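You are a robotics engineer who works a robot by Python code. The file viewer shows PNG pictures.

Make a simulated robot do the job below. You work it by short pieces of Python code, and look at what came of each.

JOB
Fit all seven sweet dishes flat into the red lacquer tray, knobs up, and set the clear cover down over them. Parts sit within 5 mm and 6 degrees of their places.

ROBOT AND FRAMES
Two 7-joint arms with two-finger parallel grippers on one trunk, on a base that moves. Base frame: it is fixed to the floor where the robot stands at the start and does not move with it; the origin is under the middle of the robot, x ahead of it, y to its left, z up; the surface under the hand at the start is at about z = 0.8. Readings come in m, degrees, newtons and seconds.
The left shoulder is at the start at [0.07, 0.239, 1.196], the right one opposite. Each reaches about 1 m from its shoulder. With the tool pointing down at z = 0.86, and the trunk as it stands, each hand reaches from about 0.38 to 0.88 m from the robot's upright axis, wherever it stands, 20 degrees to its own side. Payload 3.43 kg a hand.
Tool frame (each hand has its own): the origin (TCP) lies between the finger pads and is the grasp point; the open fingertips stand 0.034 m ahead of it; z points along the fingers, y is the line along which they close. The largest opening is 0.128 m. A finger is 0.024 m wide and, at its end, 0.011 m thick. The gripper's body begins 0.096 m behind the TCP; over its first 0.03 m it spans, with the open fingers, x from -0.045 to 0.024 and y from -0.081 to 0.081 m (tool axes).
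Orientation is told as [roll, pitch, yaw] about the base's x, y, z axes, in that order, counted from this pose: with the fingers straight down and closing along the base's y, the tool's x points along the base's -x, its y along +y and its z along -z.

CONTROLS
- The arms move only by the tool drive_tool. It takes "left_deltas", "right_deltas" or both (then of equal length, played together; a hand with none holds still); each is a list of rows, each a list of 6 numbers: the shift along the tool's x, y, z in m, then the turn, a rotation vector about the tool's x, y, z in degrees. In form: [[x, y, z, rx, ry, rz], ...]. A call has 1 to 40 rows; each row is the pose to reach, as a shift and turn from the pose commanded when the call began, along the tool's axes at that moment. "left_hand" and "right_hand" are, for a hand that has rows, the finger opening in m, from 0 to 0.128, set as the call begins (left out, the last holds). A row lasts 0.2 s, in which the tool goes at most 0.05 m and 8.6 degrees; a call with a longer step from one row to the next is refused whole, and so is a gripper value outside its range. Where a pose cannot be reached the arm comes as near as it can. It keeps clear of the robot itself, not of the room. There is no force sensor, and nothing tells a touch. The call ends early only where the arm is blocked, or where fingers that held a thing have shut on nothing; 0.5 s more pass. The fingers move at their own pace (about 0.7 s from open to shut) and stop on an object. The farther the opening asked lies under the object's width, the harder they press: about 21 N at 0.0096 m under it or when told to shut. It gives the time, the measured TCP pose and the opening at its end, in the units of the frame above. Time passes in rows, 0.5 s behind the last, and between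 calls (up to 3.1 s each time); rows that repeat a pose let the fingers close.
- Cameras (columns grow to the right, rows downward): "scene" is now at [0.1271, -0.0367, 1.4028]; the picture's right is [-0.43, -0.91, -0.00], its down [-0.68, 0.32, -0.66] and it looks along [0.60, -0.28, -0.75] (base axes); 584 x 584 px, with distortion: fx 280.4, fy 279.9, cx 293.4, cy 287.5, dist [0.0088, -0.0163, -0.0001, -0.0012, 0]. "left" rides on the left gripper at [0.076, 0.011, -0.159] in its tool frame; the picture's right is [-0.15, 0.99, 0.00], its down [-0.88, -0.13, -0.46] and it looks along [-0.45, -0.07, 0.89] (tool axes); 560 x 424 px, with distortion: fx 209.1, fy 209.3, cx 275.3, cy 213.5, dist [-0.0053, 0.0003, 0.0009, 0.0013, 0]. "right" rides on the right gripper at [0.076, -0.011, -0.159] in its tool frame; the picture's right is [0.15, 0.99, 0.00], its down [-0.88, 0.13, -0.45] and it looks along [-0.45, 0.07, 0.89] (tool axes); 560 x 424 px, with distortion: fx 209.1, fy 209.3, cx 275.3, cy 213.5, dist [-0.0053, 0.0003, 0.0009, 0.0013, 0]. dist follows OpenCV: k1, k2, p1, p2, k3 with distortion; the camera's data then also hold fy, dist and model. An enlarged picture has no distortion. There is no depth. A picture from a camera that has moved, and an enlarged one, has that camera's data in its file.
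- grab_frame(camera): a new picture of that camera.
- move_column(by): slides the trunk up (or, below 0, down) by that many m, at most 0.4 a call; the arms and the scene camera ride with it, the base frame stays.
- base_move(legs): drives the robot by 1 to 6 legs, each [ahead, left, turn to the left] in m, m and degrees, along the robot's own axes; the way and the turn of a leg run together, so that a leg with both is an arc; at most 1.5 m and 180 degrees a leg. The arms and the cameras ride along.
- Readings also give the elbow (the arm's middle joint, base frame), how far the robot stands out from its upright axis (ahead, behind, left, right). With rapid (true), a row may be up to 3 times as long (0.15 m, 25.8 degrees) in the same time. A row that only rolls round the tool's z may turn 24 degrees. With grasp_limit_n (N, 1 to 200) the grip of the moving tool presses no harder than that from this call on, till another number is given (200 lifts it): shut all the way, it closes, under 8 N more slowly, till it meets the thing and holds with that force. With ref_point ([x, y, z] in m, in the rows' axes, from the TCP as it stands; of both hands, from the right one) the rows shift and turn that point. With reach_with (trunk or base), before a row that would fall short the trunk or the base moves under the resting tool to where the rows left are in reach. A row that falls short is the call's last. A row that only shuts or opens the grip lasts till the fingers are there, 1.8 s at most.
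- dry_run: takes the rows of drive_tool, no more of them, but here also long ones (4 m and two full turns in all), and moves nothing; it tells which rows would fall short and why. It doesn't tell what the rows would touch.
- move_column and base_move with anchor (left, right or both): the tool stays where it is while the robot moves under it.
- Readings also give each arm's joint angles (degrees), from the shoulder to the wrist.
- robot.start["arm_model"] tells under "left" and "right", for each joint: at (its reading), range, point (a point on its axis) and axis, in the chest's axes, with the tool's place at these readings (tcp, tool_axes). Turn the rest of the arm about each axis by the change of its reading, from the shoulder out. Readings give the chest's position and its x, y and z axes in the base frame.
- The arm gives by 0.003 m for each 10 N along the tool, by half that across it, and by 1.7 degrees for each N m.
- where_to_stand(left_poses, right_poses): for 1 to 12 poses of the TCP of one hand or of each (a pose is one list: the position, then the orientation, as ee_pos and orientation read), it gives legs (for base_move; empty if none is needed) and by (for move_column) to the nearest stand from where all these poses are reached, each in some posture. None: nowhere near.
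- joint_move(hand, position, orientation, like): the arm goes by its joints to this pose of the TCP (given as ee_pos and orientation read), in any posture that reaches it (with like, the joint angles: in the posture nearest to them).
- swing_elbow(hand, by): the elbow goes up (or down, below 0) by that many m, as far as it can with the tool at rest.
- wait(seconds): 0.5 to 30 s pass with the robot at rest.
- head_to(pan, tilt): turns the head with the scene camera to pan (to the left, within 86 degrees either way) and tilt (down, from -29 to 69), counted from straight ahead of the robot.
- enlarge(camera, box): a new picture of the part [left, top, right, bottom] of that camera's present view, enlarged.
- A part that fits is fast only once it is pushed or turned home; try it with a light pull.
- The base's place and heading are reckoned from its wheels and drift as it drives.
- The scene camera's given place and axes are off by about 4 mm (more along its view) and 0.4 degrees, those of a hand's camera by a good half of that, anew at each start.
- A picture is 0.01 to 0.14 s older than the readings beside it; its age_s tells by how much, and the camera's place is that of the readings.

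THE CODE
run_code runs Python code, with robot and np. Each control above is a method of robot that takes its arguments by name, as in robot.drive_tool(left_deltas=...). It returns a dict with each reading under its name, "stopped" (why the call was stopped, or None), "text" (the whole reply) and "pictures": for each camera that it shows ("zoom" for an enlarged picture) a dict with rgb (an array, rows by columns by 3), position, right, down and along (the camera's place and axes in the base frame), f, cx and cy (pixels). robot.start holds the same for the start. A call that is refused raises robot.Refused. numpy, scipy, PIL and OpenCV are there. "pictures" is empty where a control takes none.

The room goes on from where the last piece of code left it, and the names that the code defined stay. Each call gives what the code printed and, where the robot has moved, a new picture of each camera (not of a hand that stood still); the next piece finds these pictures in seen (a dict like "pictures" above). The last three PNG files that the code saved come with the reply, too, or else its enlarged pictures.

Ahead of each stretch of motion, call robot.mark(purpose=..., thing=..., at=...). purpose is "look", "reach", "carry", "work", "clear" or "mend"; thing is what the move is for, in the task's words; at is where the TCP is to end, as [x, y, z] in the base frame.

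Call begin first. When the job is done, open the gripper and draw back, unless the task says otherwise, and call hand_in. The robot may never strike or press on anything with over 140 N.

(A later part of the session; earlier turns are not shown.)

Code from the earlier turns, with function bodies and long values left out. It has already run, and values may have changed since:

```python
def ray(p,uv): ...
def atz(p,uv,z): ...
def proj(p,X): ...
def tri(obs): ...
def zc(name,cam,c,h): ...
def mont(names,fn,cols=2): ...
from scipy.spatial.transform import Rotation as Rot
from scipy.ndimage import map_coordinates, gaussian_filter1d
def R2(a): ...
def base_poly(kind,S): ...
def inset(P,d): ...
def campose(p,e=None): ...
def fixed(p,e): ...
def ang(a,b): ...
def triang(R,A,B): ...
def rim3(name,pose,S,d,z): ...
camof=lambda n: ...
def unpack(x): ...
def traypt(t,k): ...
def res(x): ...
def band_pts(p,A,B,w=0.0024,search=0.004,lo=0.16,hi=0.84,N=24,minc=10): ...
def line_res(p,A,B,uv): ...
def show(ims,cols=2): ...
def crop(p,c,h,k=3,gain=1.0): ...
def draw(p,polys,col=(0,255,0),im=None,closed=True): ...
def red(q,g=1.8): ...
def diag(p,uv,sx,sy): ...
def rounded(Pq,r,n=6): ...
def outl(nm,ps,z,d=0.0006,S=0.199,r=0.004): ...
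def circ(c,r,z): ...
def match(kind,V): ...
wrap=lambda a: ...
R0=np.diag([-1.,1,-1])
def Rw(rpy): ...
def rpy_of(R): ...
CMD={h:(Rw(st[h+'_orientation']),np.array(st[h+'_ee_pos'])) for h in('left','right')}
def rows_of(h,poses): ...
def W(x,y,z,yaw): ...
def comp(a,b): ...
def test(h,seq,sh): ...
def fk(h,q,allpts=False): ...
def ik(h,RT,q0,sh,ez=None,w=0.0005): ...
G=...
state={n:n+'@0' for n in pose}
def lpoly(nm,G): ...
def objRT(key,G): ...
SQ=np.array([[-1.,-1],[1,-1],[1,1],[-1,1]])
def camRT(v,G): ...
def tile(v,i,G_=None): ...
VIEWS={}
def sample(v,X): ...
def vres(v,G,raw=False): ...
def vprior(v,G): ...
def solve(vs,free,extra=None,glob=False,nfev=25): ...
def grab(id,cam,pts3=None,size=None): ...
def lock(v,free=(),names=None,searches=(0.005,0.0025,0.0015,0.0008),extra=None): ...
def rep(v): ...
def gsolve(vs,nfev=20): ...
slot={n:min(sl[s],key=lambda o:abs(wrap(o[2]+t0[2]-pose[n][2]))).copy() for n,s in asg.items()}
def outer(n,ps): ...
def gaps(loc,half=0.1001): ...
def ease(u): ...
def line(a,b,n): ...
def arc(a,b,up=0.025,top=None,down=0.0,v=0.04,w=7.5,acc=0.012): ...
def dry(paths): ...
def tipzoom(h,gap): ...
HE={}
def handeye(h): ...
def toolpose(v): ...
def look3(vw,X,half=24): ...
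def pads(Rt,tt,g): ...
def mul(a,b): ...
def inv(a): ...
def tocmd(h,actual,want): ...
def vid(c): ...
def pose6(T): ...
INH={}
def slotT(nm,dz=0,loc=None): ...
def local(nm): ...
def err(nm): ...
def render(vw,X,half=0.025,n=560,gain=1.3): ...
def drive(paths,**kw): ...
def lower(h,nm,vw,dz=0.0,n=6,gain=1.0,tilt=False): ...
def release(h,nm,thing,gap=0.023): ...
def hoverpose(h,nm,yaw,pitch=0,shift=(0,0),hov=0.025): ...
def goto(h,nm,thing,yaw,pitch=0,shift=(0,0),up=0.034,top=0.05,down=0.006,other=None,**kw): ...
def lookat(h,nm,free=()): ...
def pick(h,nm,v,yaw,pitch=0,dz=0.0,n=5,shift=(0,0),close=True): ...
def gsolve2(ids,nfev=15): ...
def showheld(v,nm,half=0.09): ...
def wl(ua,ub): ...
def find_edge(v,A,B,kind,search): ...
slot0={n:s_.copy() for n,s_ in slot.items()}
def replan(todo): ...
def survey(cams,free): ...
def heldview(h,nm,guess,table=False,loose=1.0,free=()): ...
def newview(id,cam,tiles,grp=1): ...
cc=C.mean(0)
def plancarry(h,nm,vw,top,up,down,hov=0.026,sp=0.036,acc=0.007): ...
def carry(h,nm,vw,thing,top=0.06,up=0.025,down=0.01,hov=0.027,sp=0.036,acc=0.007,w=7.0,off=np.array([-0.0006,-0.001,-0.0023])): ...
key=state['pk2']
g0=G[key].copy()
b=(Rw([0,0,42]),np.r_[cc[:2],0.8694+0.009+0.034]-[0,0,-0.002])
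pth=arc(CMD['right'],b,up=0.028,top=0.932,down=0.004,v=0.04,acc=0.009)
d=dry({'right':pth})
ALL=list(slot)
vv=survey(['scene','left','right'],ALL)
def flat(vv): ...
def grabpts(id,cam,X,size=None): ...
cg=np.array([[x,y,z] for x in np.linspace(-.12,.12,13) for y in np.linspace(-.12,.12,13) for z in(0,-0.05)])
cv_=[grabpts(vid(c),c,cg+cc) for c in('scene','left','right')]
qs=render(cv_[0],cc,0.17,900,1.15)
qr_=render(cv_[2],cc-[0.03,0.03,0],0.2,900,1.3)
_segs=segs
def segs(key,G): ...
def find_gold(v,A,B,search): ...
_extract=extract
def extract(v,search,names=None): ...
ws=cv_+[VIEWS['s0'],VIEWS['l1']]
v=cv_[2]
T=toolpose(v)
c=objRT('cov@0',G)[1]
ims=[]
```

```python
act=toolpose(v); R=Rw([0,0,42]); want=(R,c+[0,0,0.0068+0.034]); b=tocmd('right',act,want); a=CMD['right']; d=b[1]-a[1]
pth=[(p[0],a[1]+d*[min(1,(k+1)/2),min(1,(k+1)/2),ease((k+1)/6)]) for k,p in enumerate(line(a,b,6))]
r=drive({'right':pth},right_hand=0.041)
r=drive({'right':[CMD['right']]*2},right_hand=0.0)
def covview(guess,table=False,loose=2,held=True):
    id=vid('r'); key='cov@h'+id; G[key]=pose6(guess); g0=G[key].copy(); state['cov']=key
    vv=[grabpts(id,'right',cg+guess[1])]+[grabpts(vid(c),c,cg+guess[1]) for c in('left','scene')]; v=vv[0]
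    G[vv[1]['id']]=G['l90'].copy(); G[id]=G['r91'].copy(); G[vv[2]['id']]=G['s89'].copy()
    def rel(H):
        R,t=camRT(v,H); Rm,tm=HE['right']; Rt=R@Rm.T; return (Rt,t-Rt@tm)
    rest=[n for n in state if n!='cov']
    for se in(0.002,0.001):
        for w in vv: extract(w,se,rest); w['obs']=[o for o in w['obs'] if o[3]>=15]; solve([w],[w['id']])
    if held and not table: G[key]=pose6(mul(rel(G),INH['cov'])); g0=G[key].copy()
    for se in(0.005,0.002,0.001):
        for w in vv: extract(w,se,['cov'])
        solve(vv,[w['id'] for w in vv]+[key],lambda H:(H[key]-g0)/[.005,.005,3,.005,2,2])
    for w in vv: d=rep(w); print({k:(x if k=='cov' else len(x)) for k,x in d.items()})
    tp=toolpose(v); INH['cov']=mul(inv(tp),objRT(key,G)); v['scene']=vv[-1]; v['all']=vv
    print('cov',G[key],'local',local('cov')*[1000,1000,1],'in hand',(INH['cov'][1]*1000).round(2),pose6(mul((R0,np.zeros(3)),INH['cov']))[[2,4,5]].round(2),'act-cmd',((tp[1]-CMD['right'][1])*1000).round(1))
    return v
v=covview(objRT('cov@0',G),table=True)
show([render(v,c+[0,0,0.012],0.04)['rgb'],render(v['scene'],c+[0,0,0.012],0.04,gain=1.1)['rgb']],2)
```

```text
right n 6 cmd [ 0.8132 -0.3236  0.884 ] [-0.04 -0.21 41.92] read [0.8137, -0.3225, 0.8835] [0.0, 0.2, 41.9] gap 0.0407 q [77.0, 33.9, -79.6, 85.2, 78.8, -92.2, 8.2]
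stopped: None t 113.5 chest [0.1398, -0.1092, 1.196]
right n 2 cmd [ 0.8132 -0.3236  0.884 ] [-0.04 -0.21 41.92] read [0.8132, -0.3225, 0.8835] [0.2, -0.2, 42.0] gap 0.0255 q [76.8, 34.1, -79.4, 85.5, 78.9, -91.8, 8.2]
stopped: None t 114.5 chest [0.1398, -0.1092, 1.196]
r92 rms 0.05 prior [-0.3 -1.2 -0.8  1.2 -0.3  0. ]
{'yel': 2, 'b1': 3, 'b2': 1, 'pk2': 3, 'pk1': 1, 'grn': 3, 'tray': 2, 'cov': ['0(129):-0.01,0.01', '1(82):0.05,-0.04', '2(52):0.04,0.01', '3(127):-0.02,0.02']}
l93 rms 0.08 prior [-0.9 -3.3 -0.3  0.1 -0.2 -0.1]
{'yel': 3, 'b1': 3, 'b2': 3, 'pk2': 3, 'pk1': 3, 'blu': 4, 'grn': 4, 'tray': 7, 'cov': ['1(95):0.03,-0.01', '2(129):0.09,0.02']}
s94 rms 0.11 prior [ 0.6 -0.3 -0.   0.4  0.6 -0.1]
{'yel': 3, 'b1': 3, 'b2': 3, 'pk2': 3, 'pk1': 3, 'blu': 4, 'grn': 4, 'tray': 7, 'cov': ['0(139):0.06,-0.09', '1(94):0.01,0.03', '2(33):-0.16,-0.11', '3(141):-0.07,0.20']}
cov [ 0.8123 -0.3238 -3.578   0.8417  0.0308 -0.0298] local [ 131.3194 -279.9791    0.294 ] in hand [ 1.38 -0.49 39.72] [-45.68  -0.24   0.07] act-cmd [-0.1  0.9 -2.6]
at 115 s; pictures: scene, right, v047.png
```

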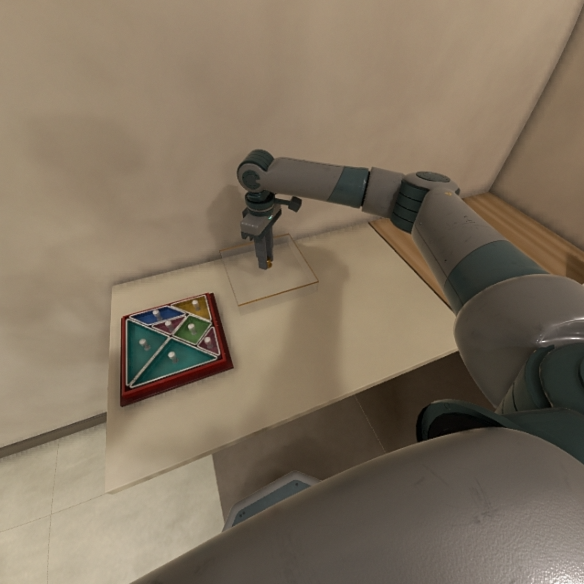

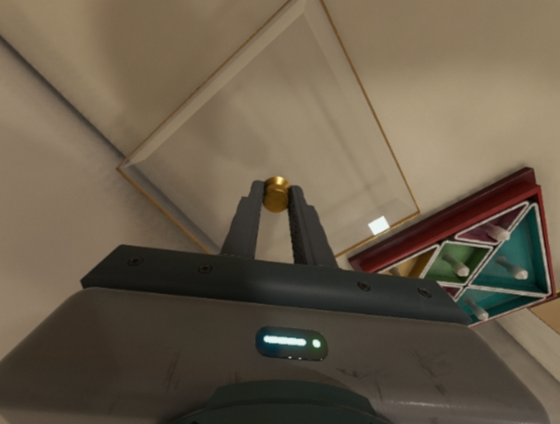

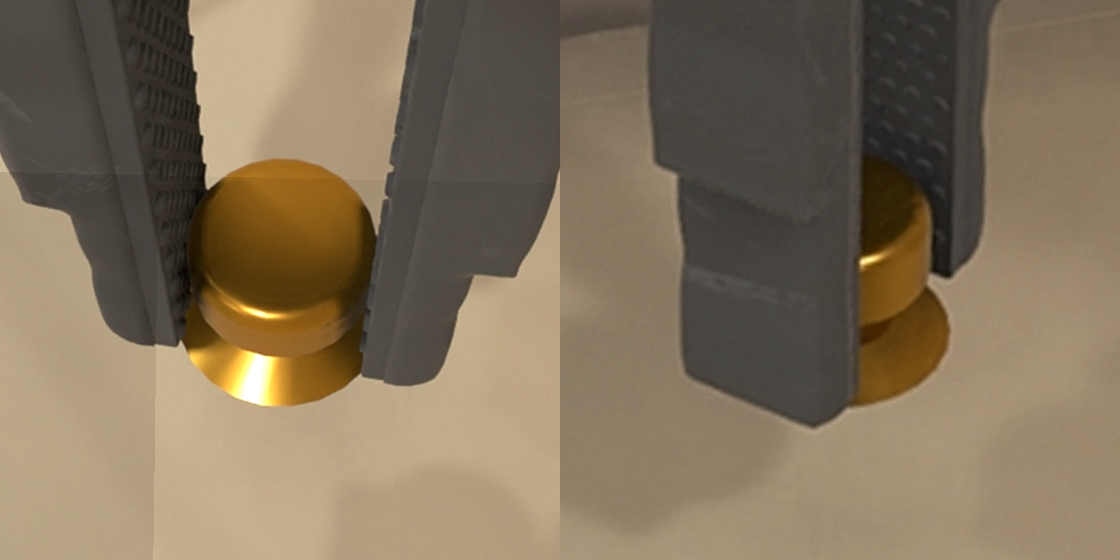

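```python
ZC=G['cov@0'][3]+G['plate'][0]
def covT(dz):
    t=G['tray']; R=np.eye(3); R[:2,:2]=R2(t[2]); return R,np.r_[t[:2],ZC+dz]
act=toolpose(v); want=mul(covT(0.027),inv(INH['cov']))
b=(want[0]@act[0].T@CMD['right'][0],want[1]-np.array([-0.0003,-0.0007,-0.0024]))
pth=arc(CMD['right'],b,up=0.04,top=CMD['right'][1][2]+0.074,down=0.024,v=0.028,acc=0.0055); d=dry({'right':pth}); assert d=='every row is in reach',d
robot.mark(purpose='carry',thing='clear cover',at=[float(x) for x in b[1]-[0,0,0.027]])
r=drive({'right':pth})
v=covview(covT(0.027))
show([render(v,covT(0.027)[1]-[0.03,0.03,0],0.2,800)['rgb'],render(v['scene'],covT(0)[1],0.18,800,gain=1.1)['rgb']],2)
```

```text
right n 20 cmd [ 0.7013 -0.0337  0.9209] [-0.04 -0.16 41.63] read [0.7029, -0.0317, 0.9211] [0.0, 0.0, 41.9] gap 0.0255 q [79.6, 6.4, -81.5, 91.4, 79.5, -97.3, 41.6]
stopped: None t 118.9 chest [0.138, -0.1084, 1.1945]
r95 rms 0.14 prior [-0.  -2.7 -0.1  0.2  0.3 -0.4]
{'yel': 3, 'b1': 3, 'b2': 3, 'pk2': 3, 'pk1': 2, 'blu': 3, 'grn': 4, 'tray': 11, 'cov': ['0(129):0.29,0.05', '1(41):0.10,0.17', '2(29):0.21,-0.28', '3(119):0.30,0.08']}
l96 rms 0.14 prior [-1.3 -3.3 -0.1  0.3 -0.6  0. ]
{'yel': 2, 'b1': 3, 'b2': 3, 'pk2': 3, 'pk1': 3, 'blu': 4, 'grn': 3, 'tray': 7, 'cov': ['0(21):-0.59,-0.57', '1(51):-0.32,-0.12', '2(141):0.05,0.08', '3(81):-0.12,-0.21']}
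s97 rms 0.12 prior [ 0.4 -0.5 -0.3  0.6  0.4 -0.2]
{'yel': 3, 'b1': 3, 'b2': 3, 'pk2': 3, 'pk1': 3, 'blu': 4, 'grn': 4, 'tray': 6, 'cov': ['0(135):0.09,-0.09', '1(63):0.05,0.33', '2(117):-0.06,0.13', '3(140):0.05,0.19']}
cov [ 0.701  -0.035  -3.7307  0.8789 -0.2646  0.0176] local [0.7552 0.5828 0.1413] in hand [ 1.18 -0.22 39.3 ] [-45.72  -0.27   0.24] act-cmd [ 0.5 -0.4 -2.7]
at 119 s; pictures: scene, right, v048.png
```

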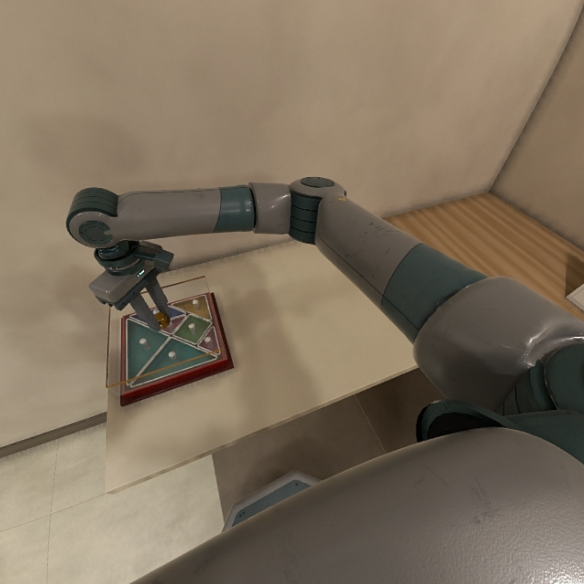

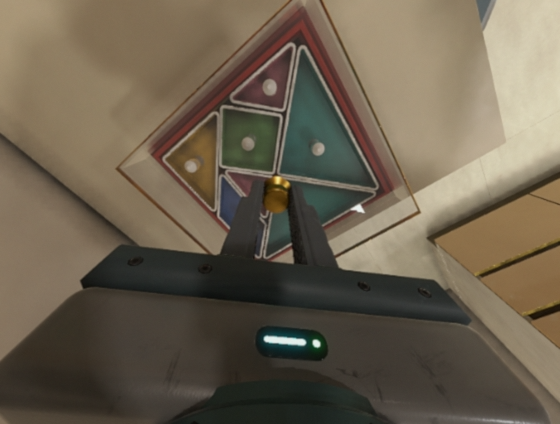

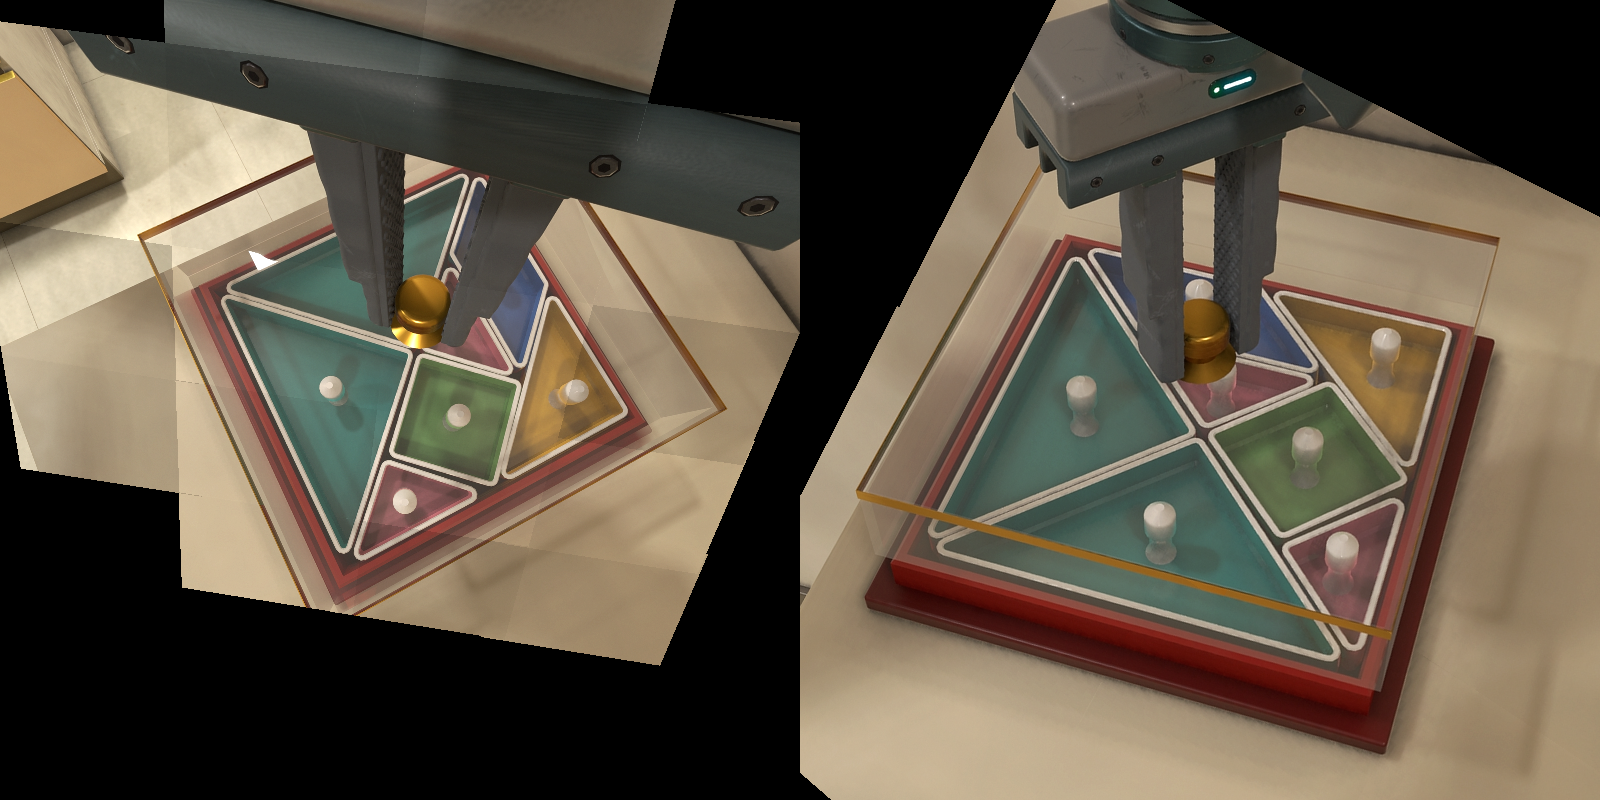

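```python
T=objRT(state['cov'],G); d=covT(-0.0013)[1]-T[1]; d[:2]*=[0.5,0.2]; a=CMD['right']; n=8
pth=[(Rot.from_euler('z',-0.12*min(1,k/2),degrees=True).as_matrix()@a[0],a[1]+d*[min(1,k/2),min(1,k/2),ease(k/n)]) for k in range(1,n+1)]
r=drive({'right':pth})
v=covview(covT(0)); print('dz',(G[state['cov']][3]-ZC)*1000)
show([render(v,covT(0)[1]-[0.03,0.03,0],0.2,800)['rgb'],render(v['scene'],covT(0)[1],0.18,800,gain=1.1)['rgb']],2)
```

```text
right n 8 cmd [ 0.7009 -0.0338  0.8925] [-0.04 -0.16 41.51] read [0.7008, -0.0347, 0.8935] [0.1, -0.1, 41.5] gap 0.0255 q [77.5, 6.4, -82.7, 90.8, 77.4, -95.7, 41.5]
stopped: None t 120.9 chest [0.1377, -0.1084, 1.1945]
r98 rms 0.11 prior [ 0.1 -3.  -0.1  1.3  0.7 -0.4]
{'yel': 3, 'b1': 3, 'b2': 3, 'pk2': 3, 'pk1': 3, 'blu': 3, 'grn': 4, 'tray': 9, 'cov': ['0(129):0.40,0.07', '1(76):0.02,0.08', '2(65):-0.03,-0.09', '3(127):0.38,0.14']}
l99 rms 0.14 prior [-1.3 -3.3 -0.4  0.  -0.5  0.1]
{'yel': 2, 'b1': 3, 'b2': 2, 'pk2': 3, 'pk1': 3, 'blu': 4, 'grn': 2, 'tray': 7, 'cov': ['0(21):-0.05,-0.76', '1(78):-0.22,0.29', '2(141):0.20,0.03', '3(104):-0.12,-0.29']}
s100 rms 0.12 prior [ 0.5 -0.4 -0.3  0.6  0.5 -0.2]
{'yel': 3, 'b1': 2, 'b2': 3, 'pk2': 3, 'pk1': 1, 'blu': 4, 'grn': 4, 'tray': 7, 'cov': ['0(137):0.07,-0.12', '1(61):-0.08,0.09', '2(121):0.17,0.24', '3(141):0.07,0.06']}
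cov [ 0.7008 -0.0351 -4.1462  0.8523 -0.0593  0.0029] local [ 0.5025  0.5075 -0.2742] in hand [ 1.16 -0.17 39.37] [-45.68  -0.21   0.03] act-cmd [ 0.7 -0.4 -0.8]
dz 0.4942831561703942
at 121 s; pictures: scene, right, v049.png
```

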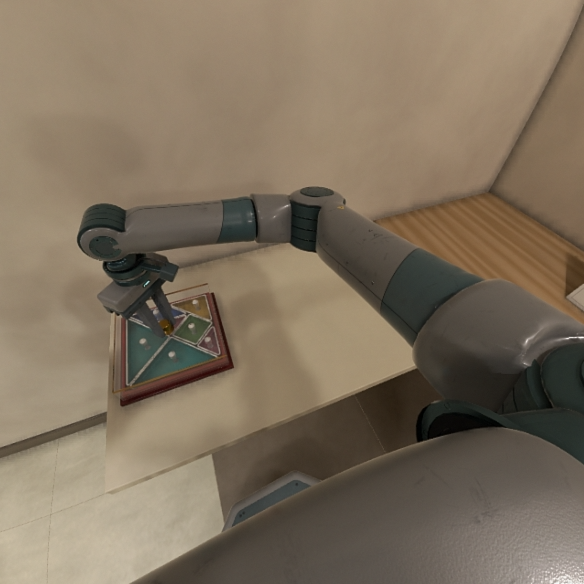

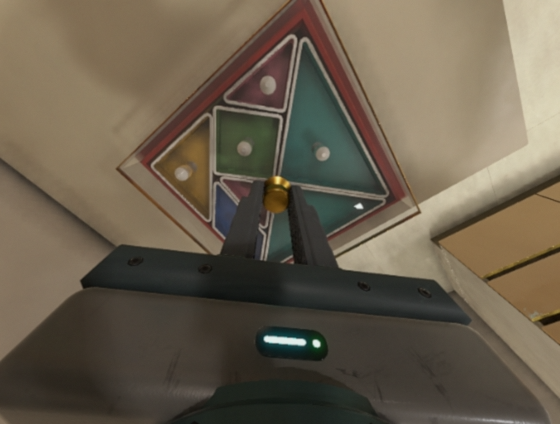

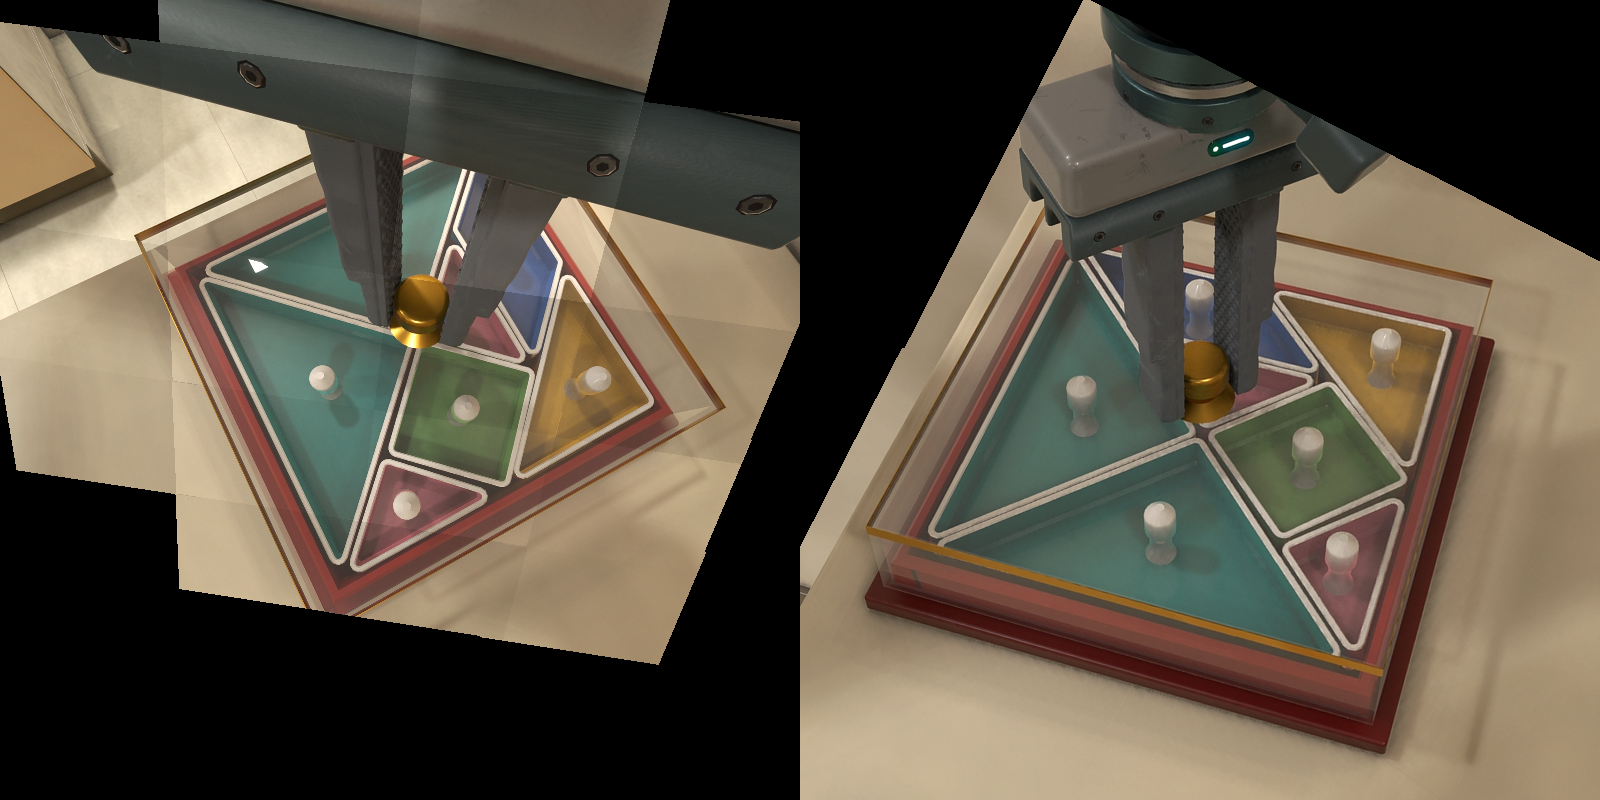

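```python
b=W(0.62,-0.29,1.02,30)
robot.mark(purpose='clear',thing='clear cover',at=[0.62,-0.29,1.02])
r=drive({'right':[CMD['right']]},right_hand=0.06); assert r['right_finger_gap']>0.04
pth=arc(CMD['right'],b,up=0.035,top=1.01,down=0,v=0.045,acc=0.01); d=dry({'right':pth}); assert d=='every row is in reach',d
r=drive({'right':pth})
v=covview(covT(0),held=False); print('dz',(G[state['cov']][3]-ZC)*1000)
fr=[state[n] for n in ALL]; K0={k:G[k].copy() for k in fr}
solve(v['all'],fr,lambda H:np.concatenate([(H[k]-K0[k])/[.002,.002,2] for k in fr])); flat(v['all'])
show([render(v['all'][1],covT(0)[1],0.17,800)['rgb'],render(v['scene'],covT(0)[1],0.18,800,gain=1.1)['rgb']],2)
```

```text
right n 1 cmd [ 0.7009 -0.0338  0.8925] [-0.04 -0.16 41.51] read [0.7003, -0.0337, 0.8937] [0.1, 0.0, 41.5] gap 0.0604 q [77.4, 6.4, -82.8, 90.9, 77.3, -95.7, 41.5]
stopped: None t 121.4 chest [0.1376, -0.1085, 1.1945]
right n 13 cmd [ 0.62 -0.29  1.02] [ 0.  0. 30.] read [0.6204, -0.2917, 1.0206] [-0.1, 0.1, 30.2] gap 0.0604 q [90.6, 42.7, -79.3, 124.8, 96.6, -99.0, 52.5]
stopped: None t 124.5 chest [0.1385, -0.1091, 1.1919]
r101 rms 0.13 prior [ 0.2 -1.7 -0.1  0.7  0.1  0.2]
{'yel': 1, 'b1': 2, 'b2': 2, 'pk2': 1, 'grn': 1, 'tray': 3, 'cov': ['0(59):-0.02,-0.03', '3(65):0.05,-0.08']}
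l102 rms 0.08 prior [-0.9 -3.2 -0.4  0.1 -0.3 -0. ]
{'yel': 3, 'b1': 3, 'b2': 2, 'pk2': 3, 'pk1': 3, 'blu': 4, 'grn': 3, 'tray': 7, 'cov': ['0(52):0.07,-0.02', '1(81):-0.19,0.16', '2(141):0.10,-0.03', '3(104):0.01,-0.05']}
s103 rms 0.11 prior [ 0.4 -0.5 -0.2  0.6  0.4 -0.1]
{'yel': 3, 'b1': 2, 'b2': 3, 'pk2': 3, 'pk1': 3, 'blu': 4, 'grn': 4, 'tray': 7, 'cov': ['0(138):0.10,0.02', '1(106):0.05,0.04', '2(122):-0.21,0.33', '3(141):0.16,0.07']}
cov [ 0.701  -0.035  -4.0908  0.852   0.1016 -0.0424] local [ 0.7817  0.615  -0.2188] in hand [-198.37  181.1   164.85] [-34.3    0.29  -0.19] act-cmd [ 0.7 -0.6 -2.2]
dz 0.18938391705969337
b1 edges [2, 3, 2] off mm [ 0.2 -0.2] deg -0.1 dz -0.0 tilt [-0.1  0.1]
b2 edges [2, 2, 3] off mm [-0.3 -0.6] deg -0.1 dz -0.0 tilt [-0.1  0.1]
pk1 edges [0, 3, 3] off mm [ 1.1 -0.8] deg 0.1 dz 0.1 tilt [0.1 0.1]
pk2 edges [1, 3, 3] off mm [ 0.1 -0.8] deg -0.3 dz 0.1 tilt [-0.1  0.1]
yel edges [1, 3, 3] off mm [1.3 0.2] deg 0.4 dz 0.1 tilt [0. 0.]
grn edges [1, 3, 4] off mm [ 1.9 -0.7] deg 1.1 dz -0.0 tilt [-0.1  0.1]
blu edges [0, 4, 4] off mm [ 0.8 -0.6] deg -0.2 dz 0.1 tilt [0.1 0.2]
at 124 s; pictures: scene, right, v050.png
```

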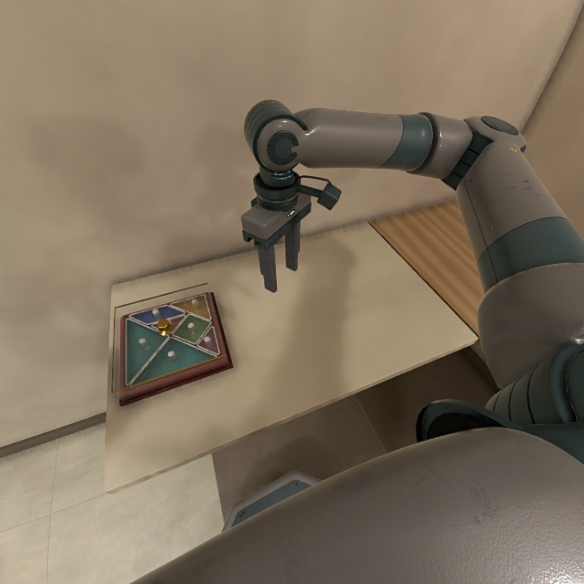

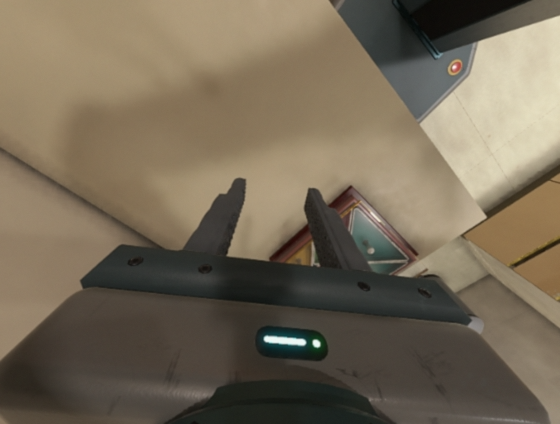

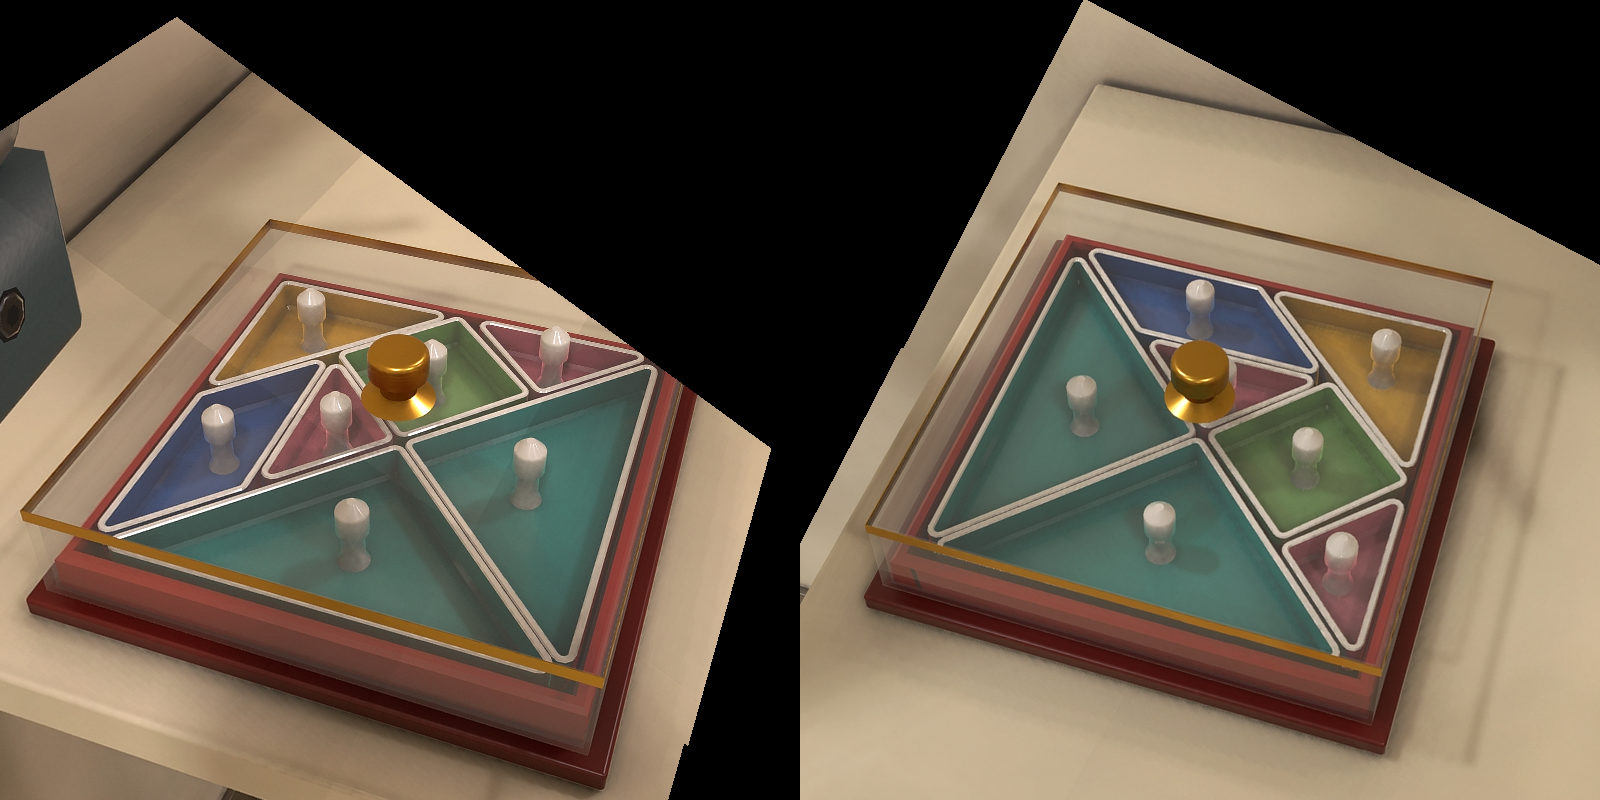

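Request:
hand_in()

```text
Handed in.
```

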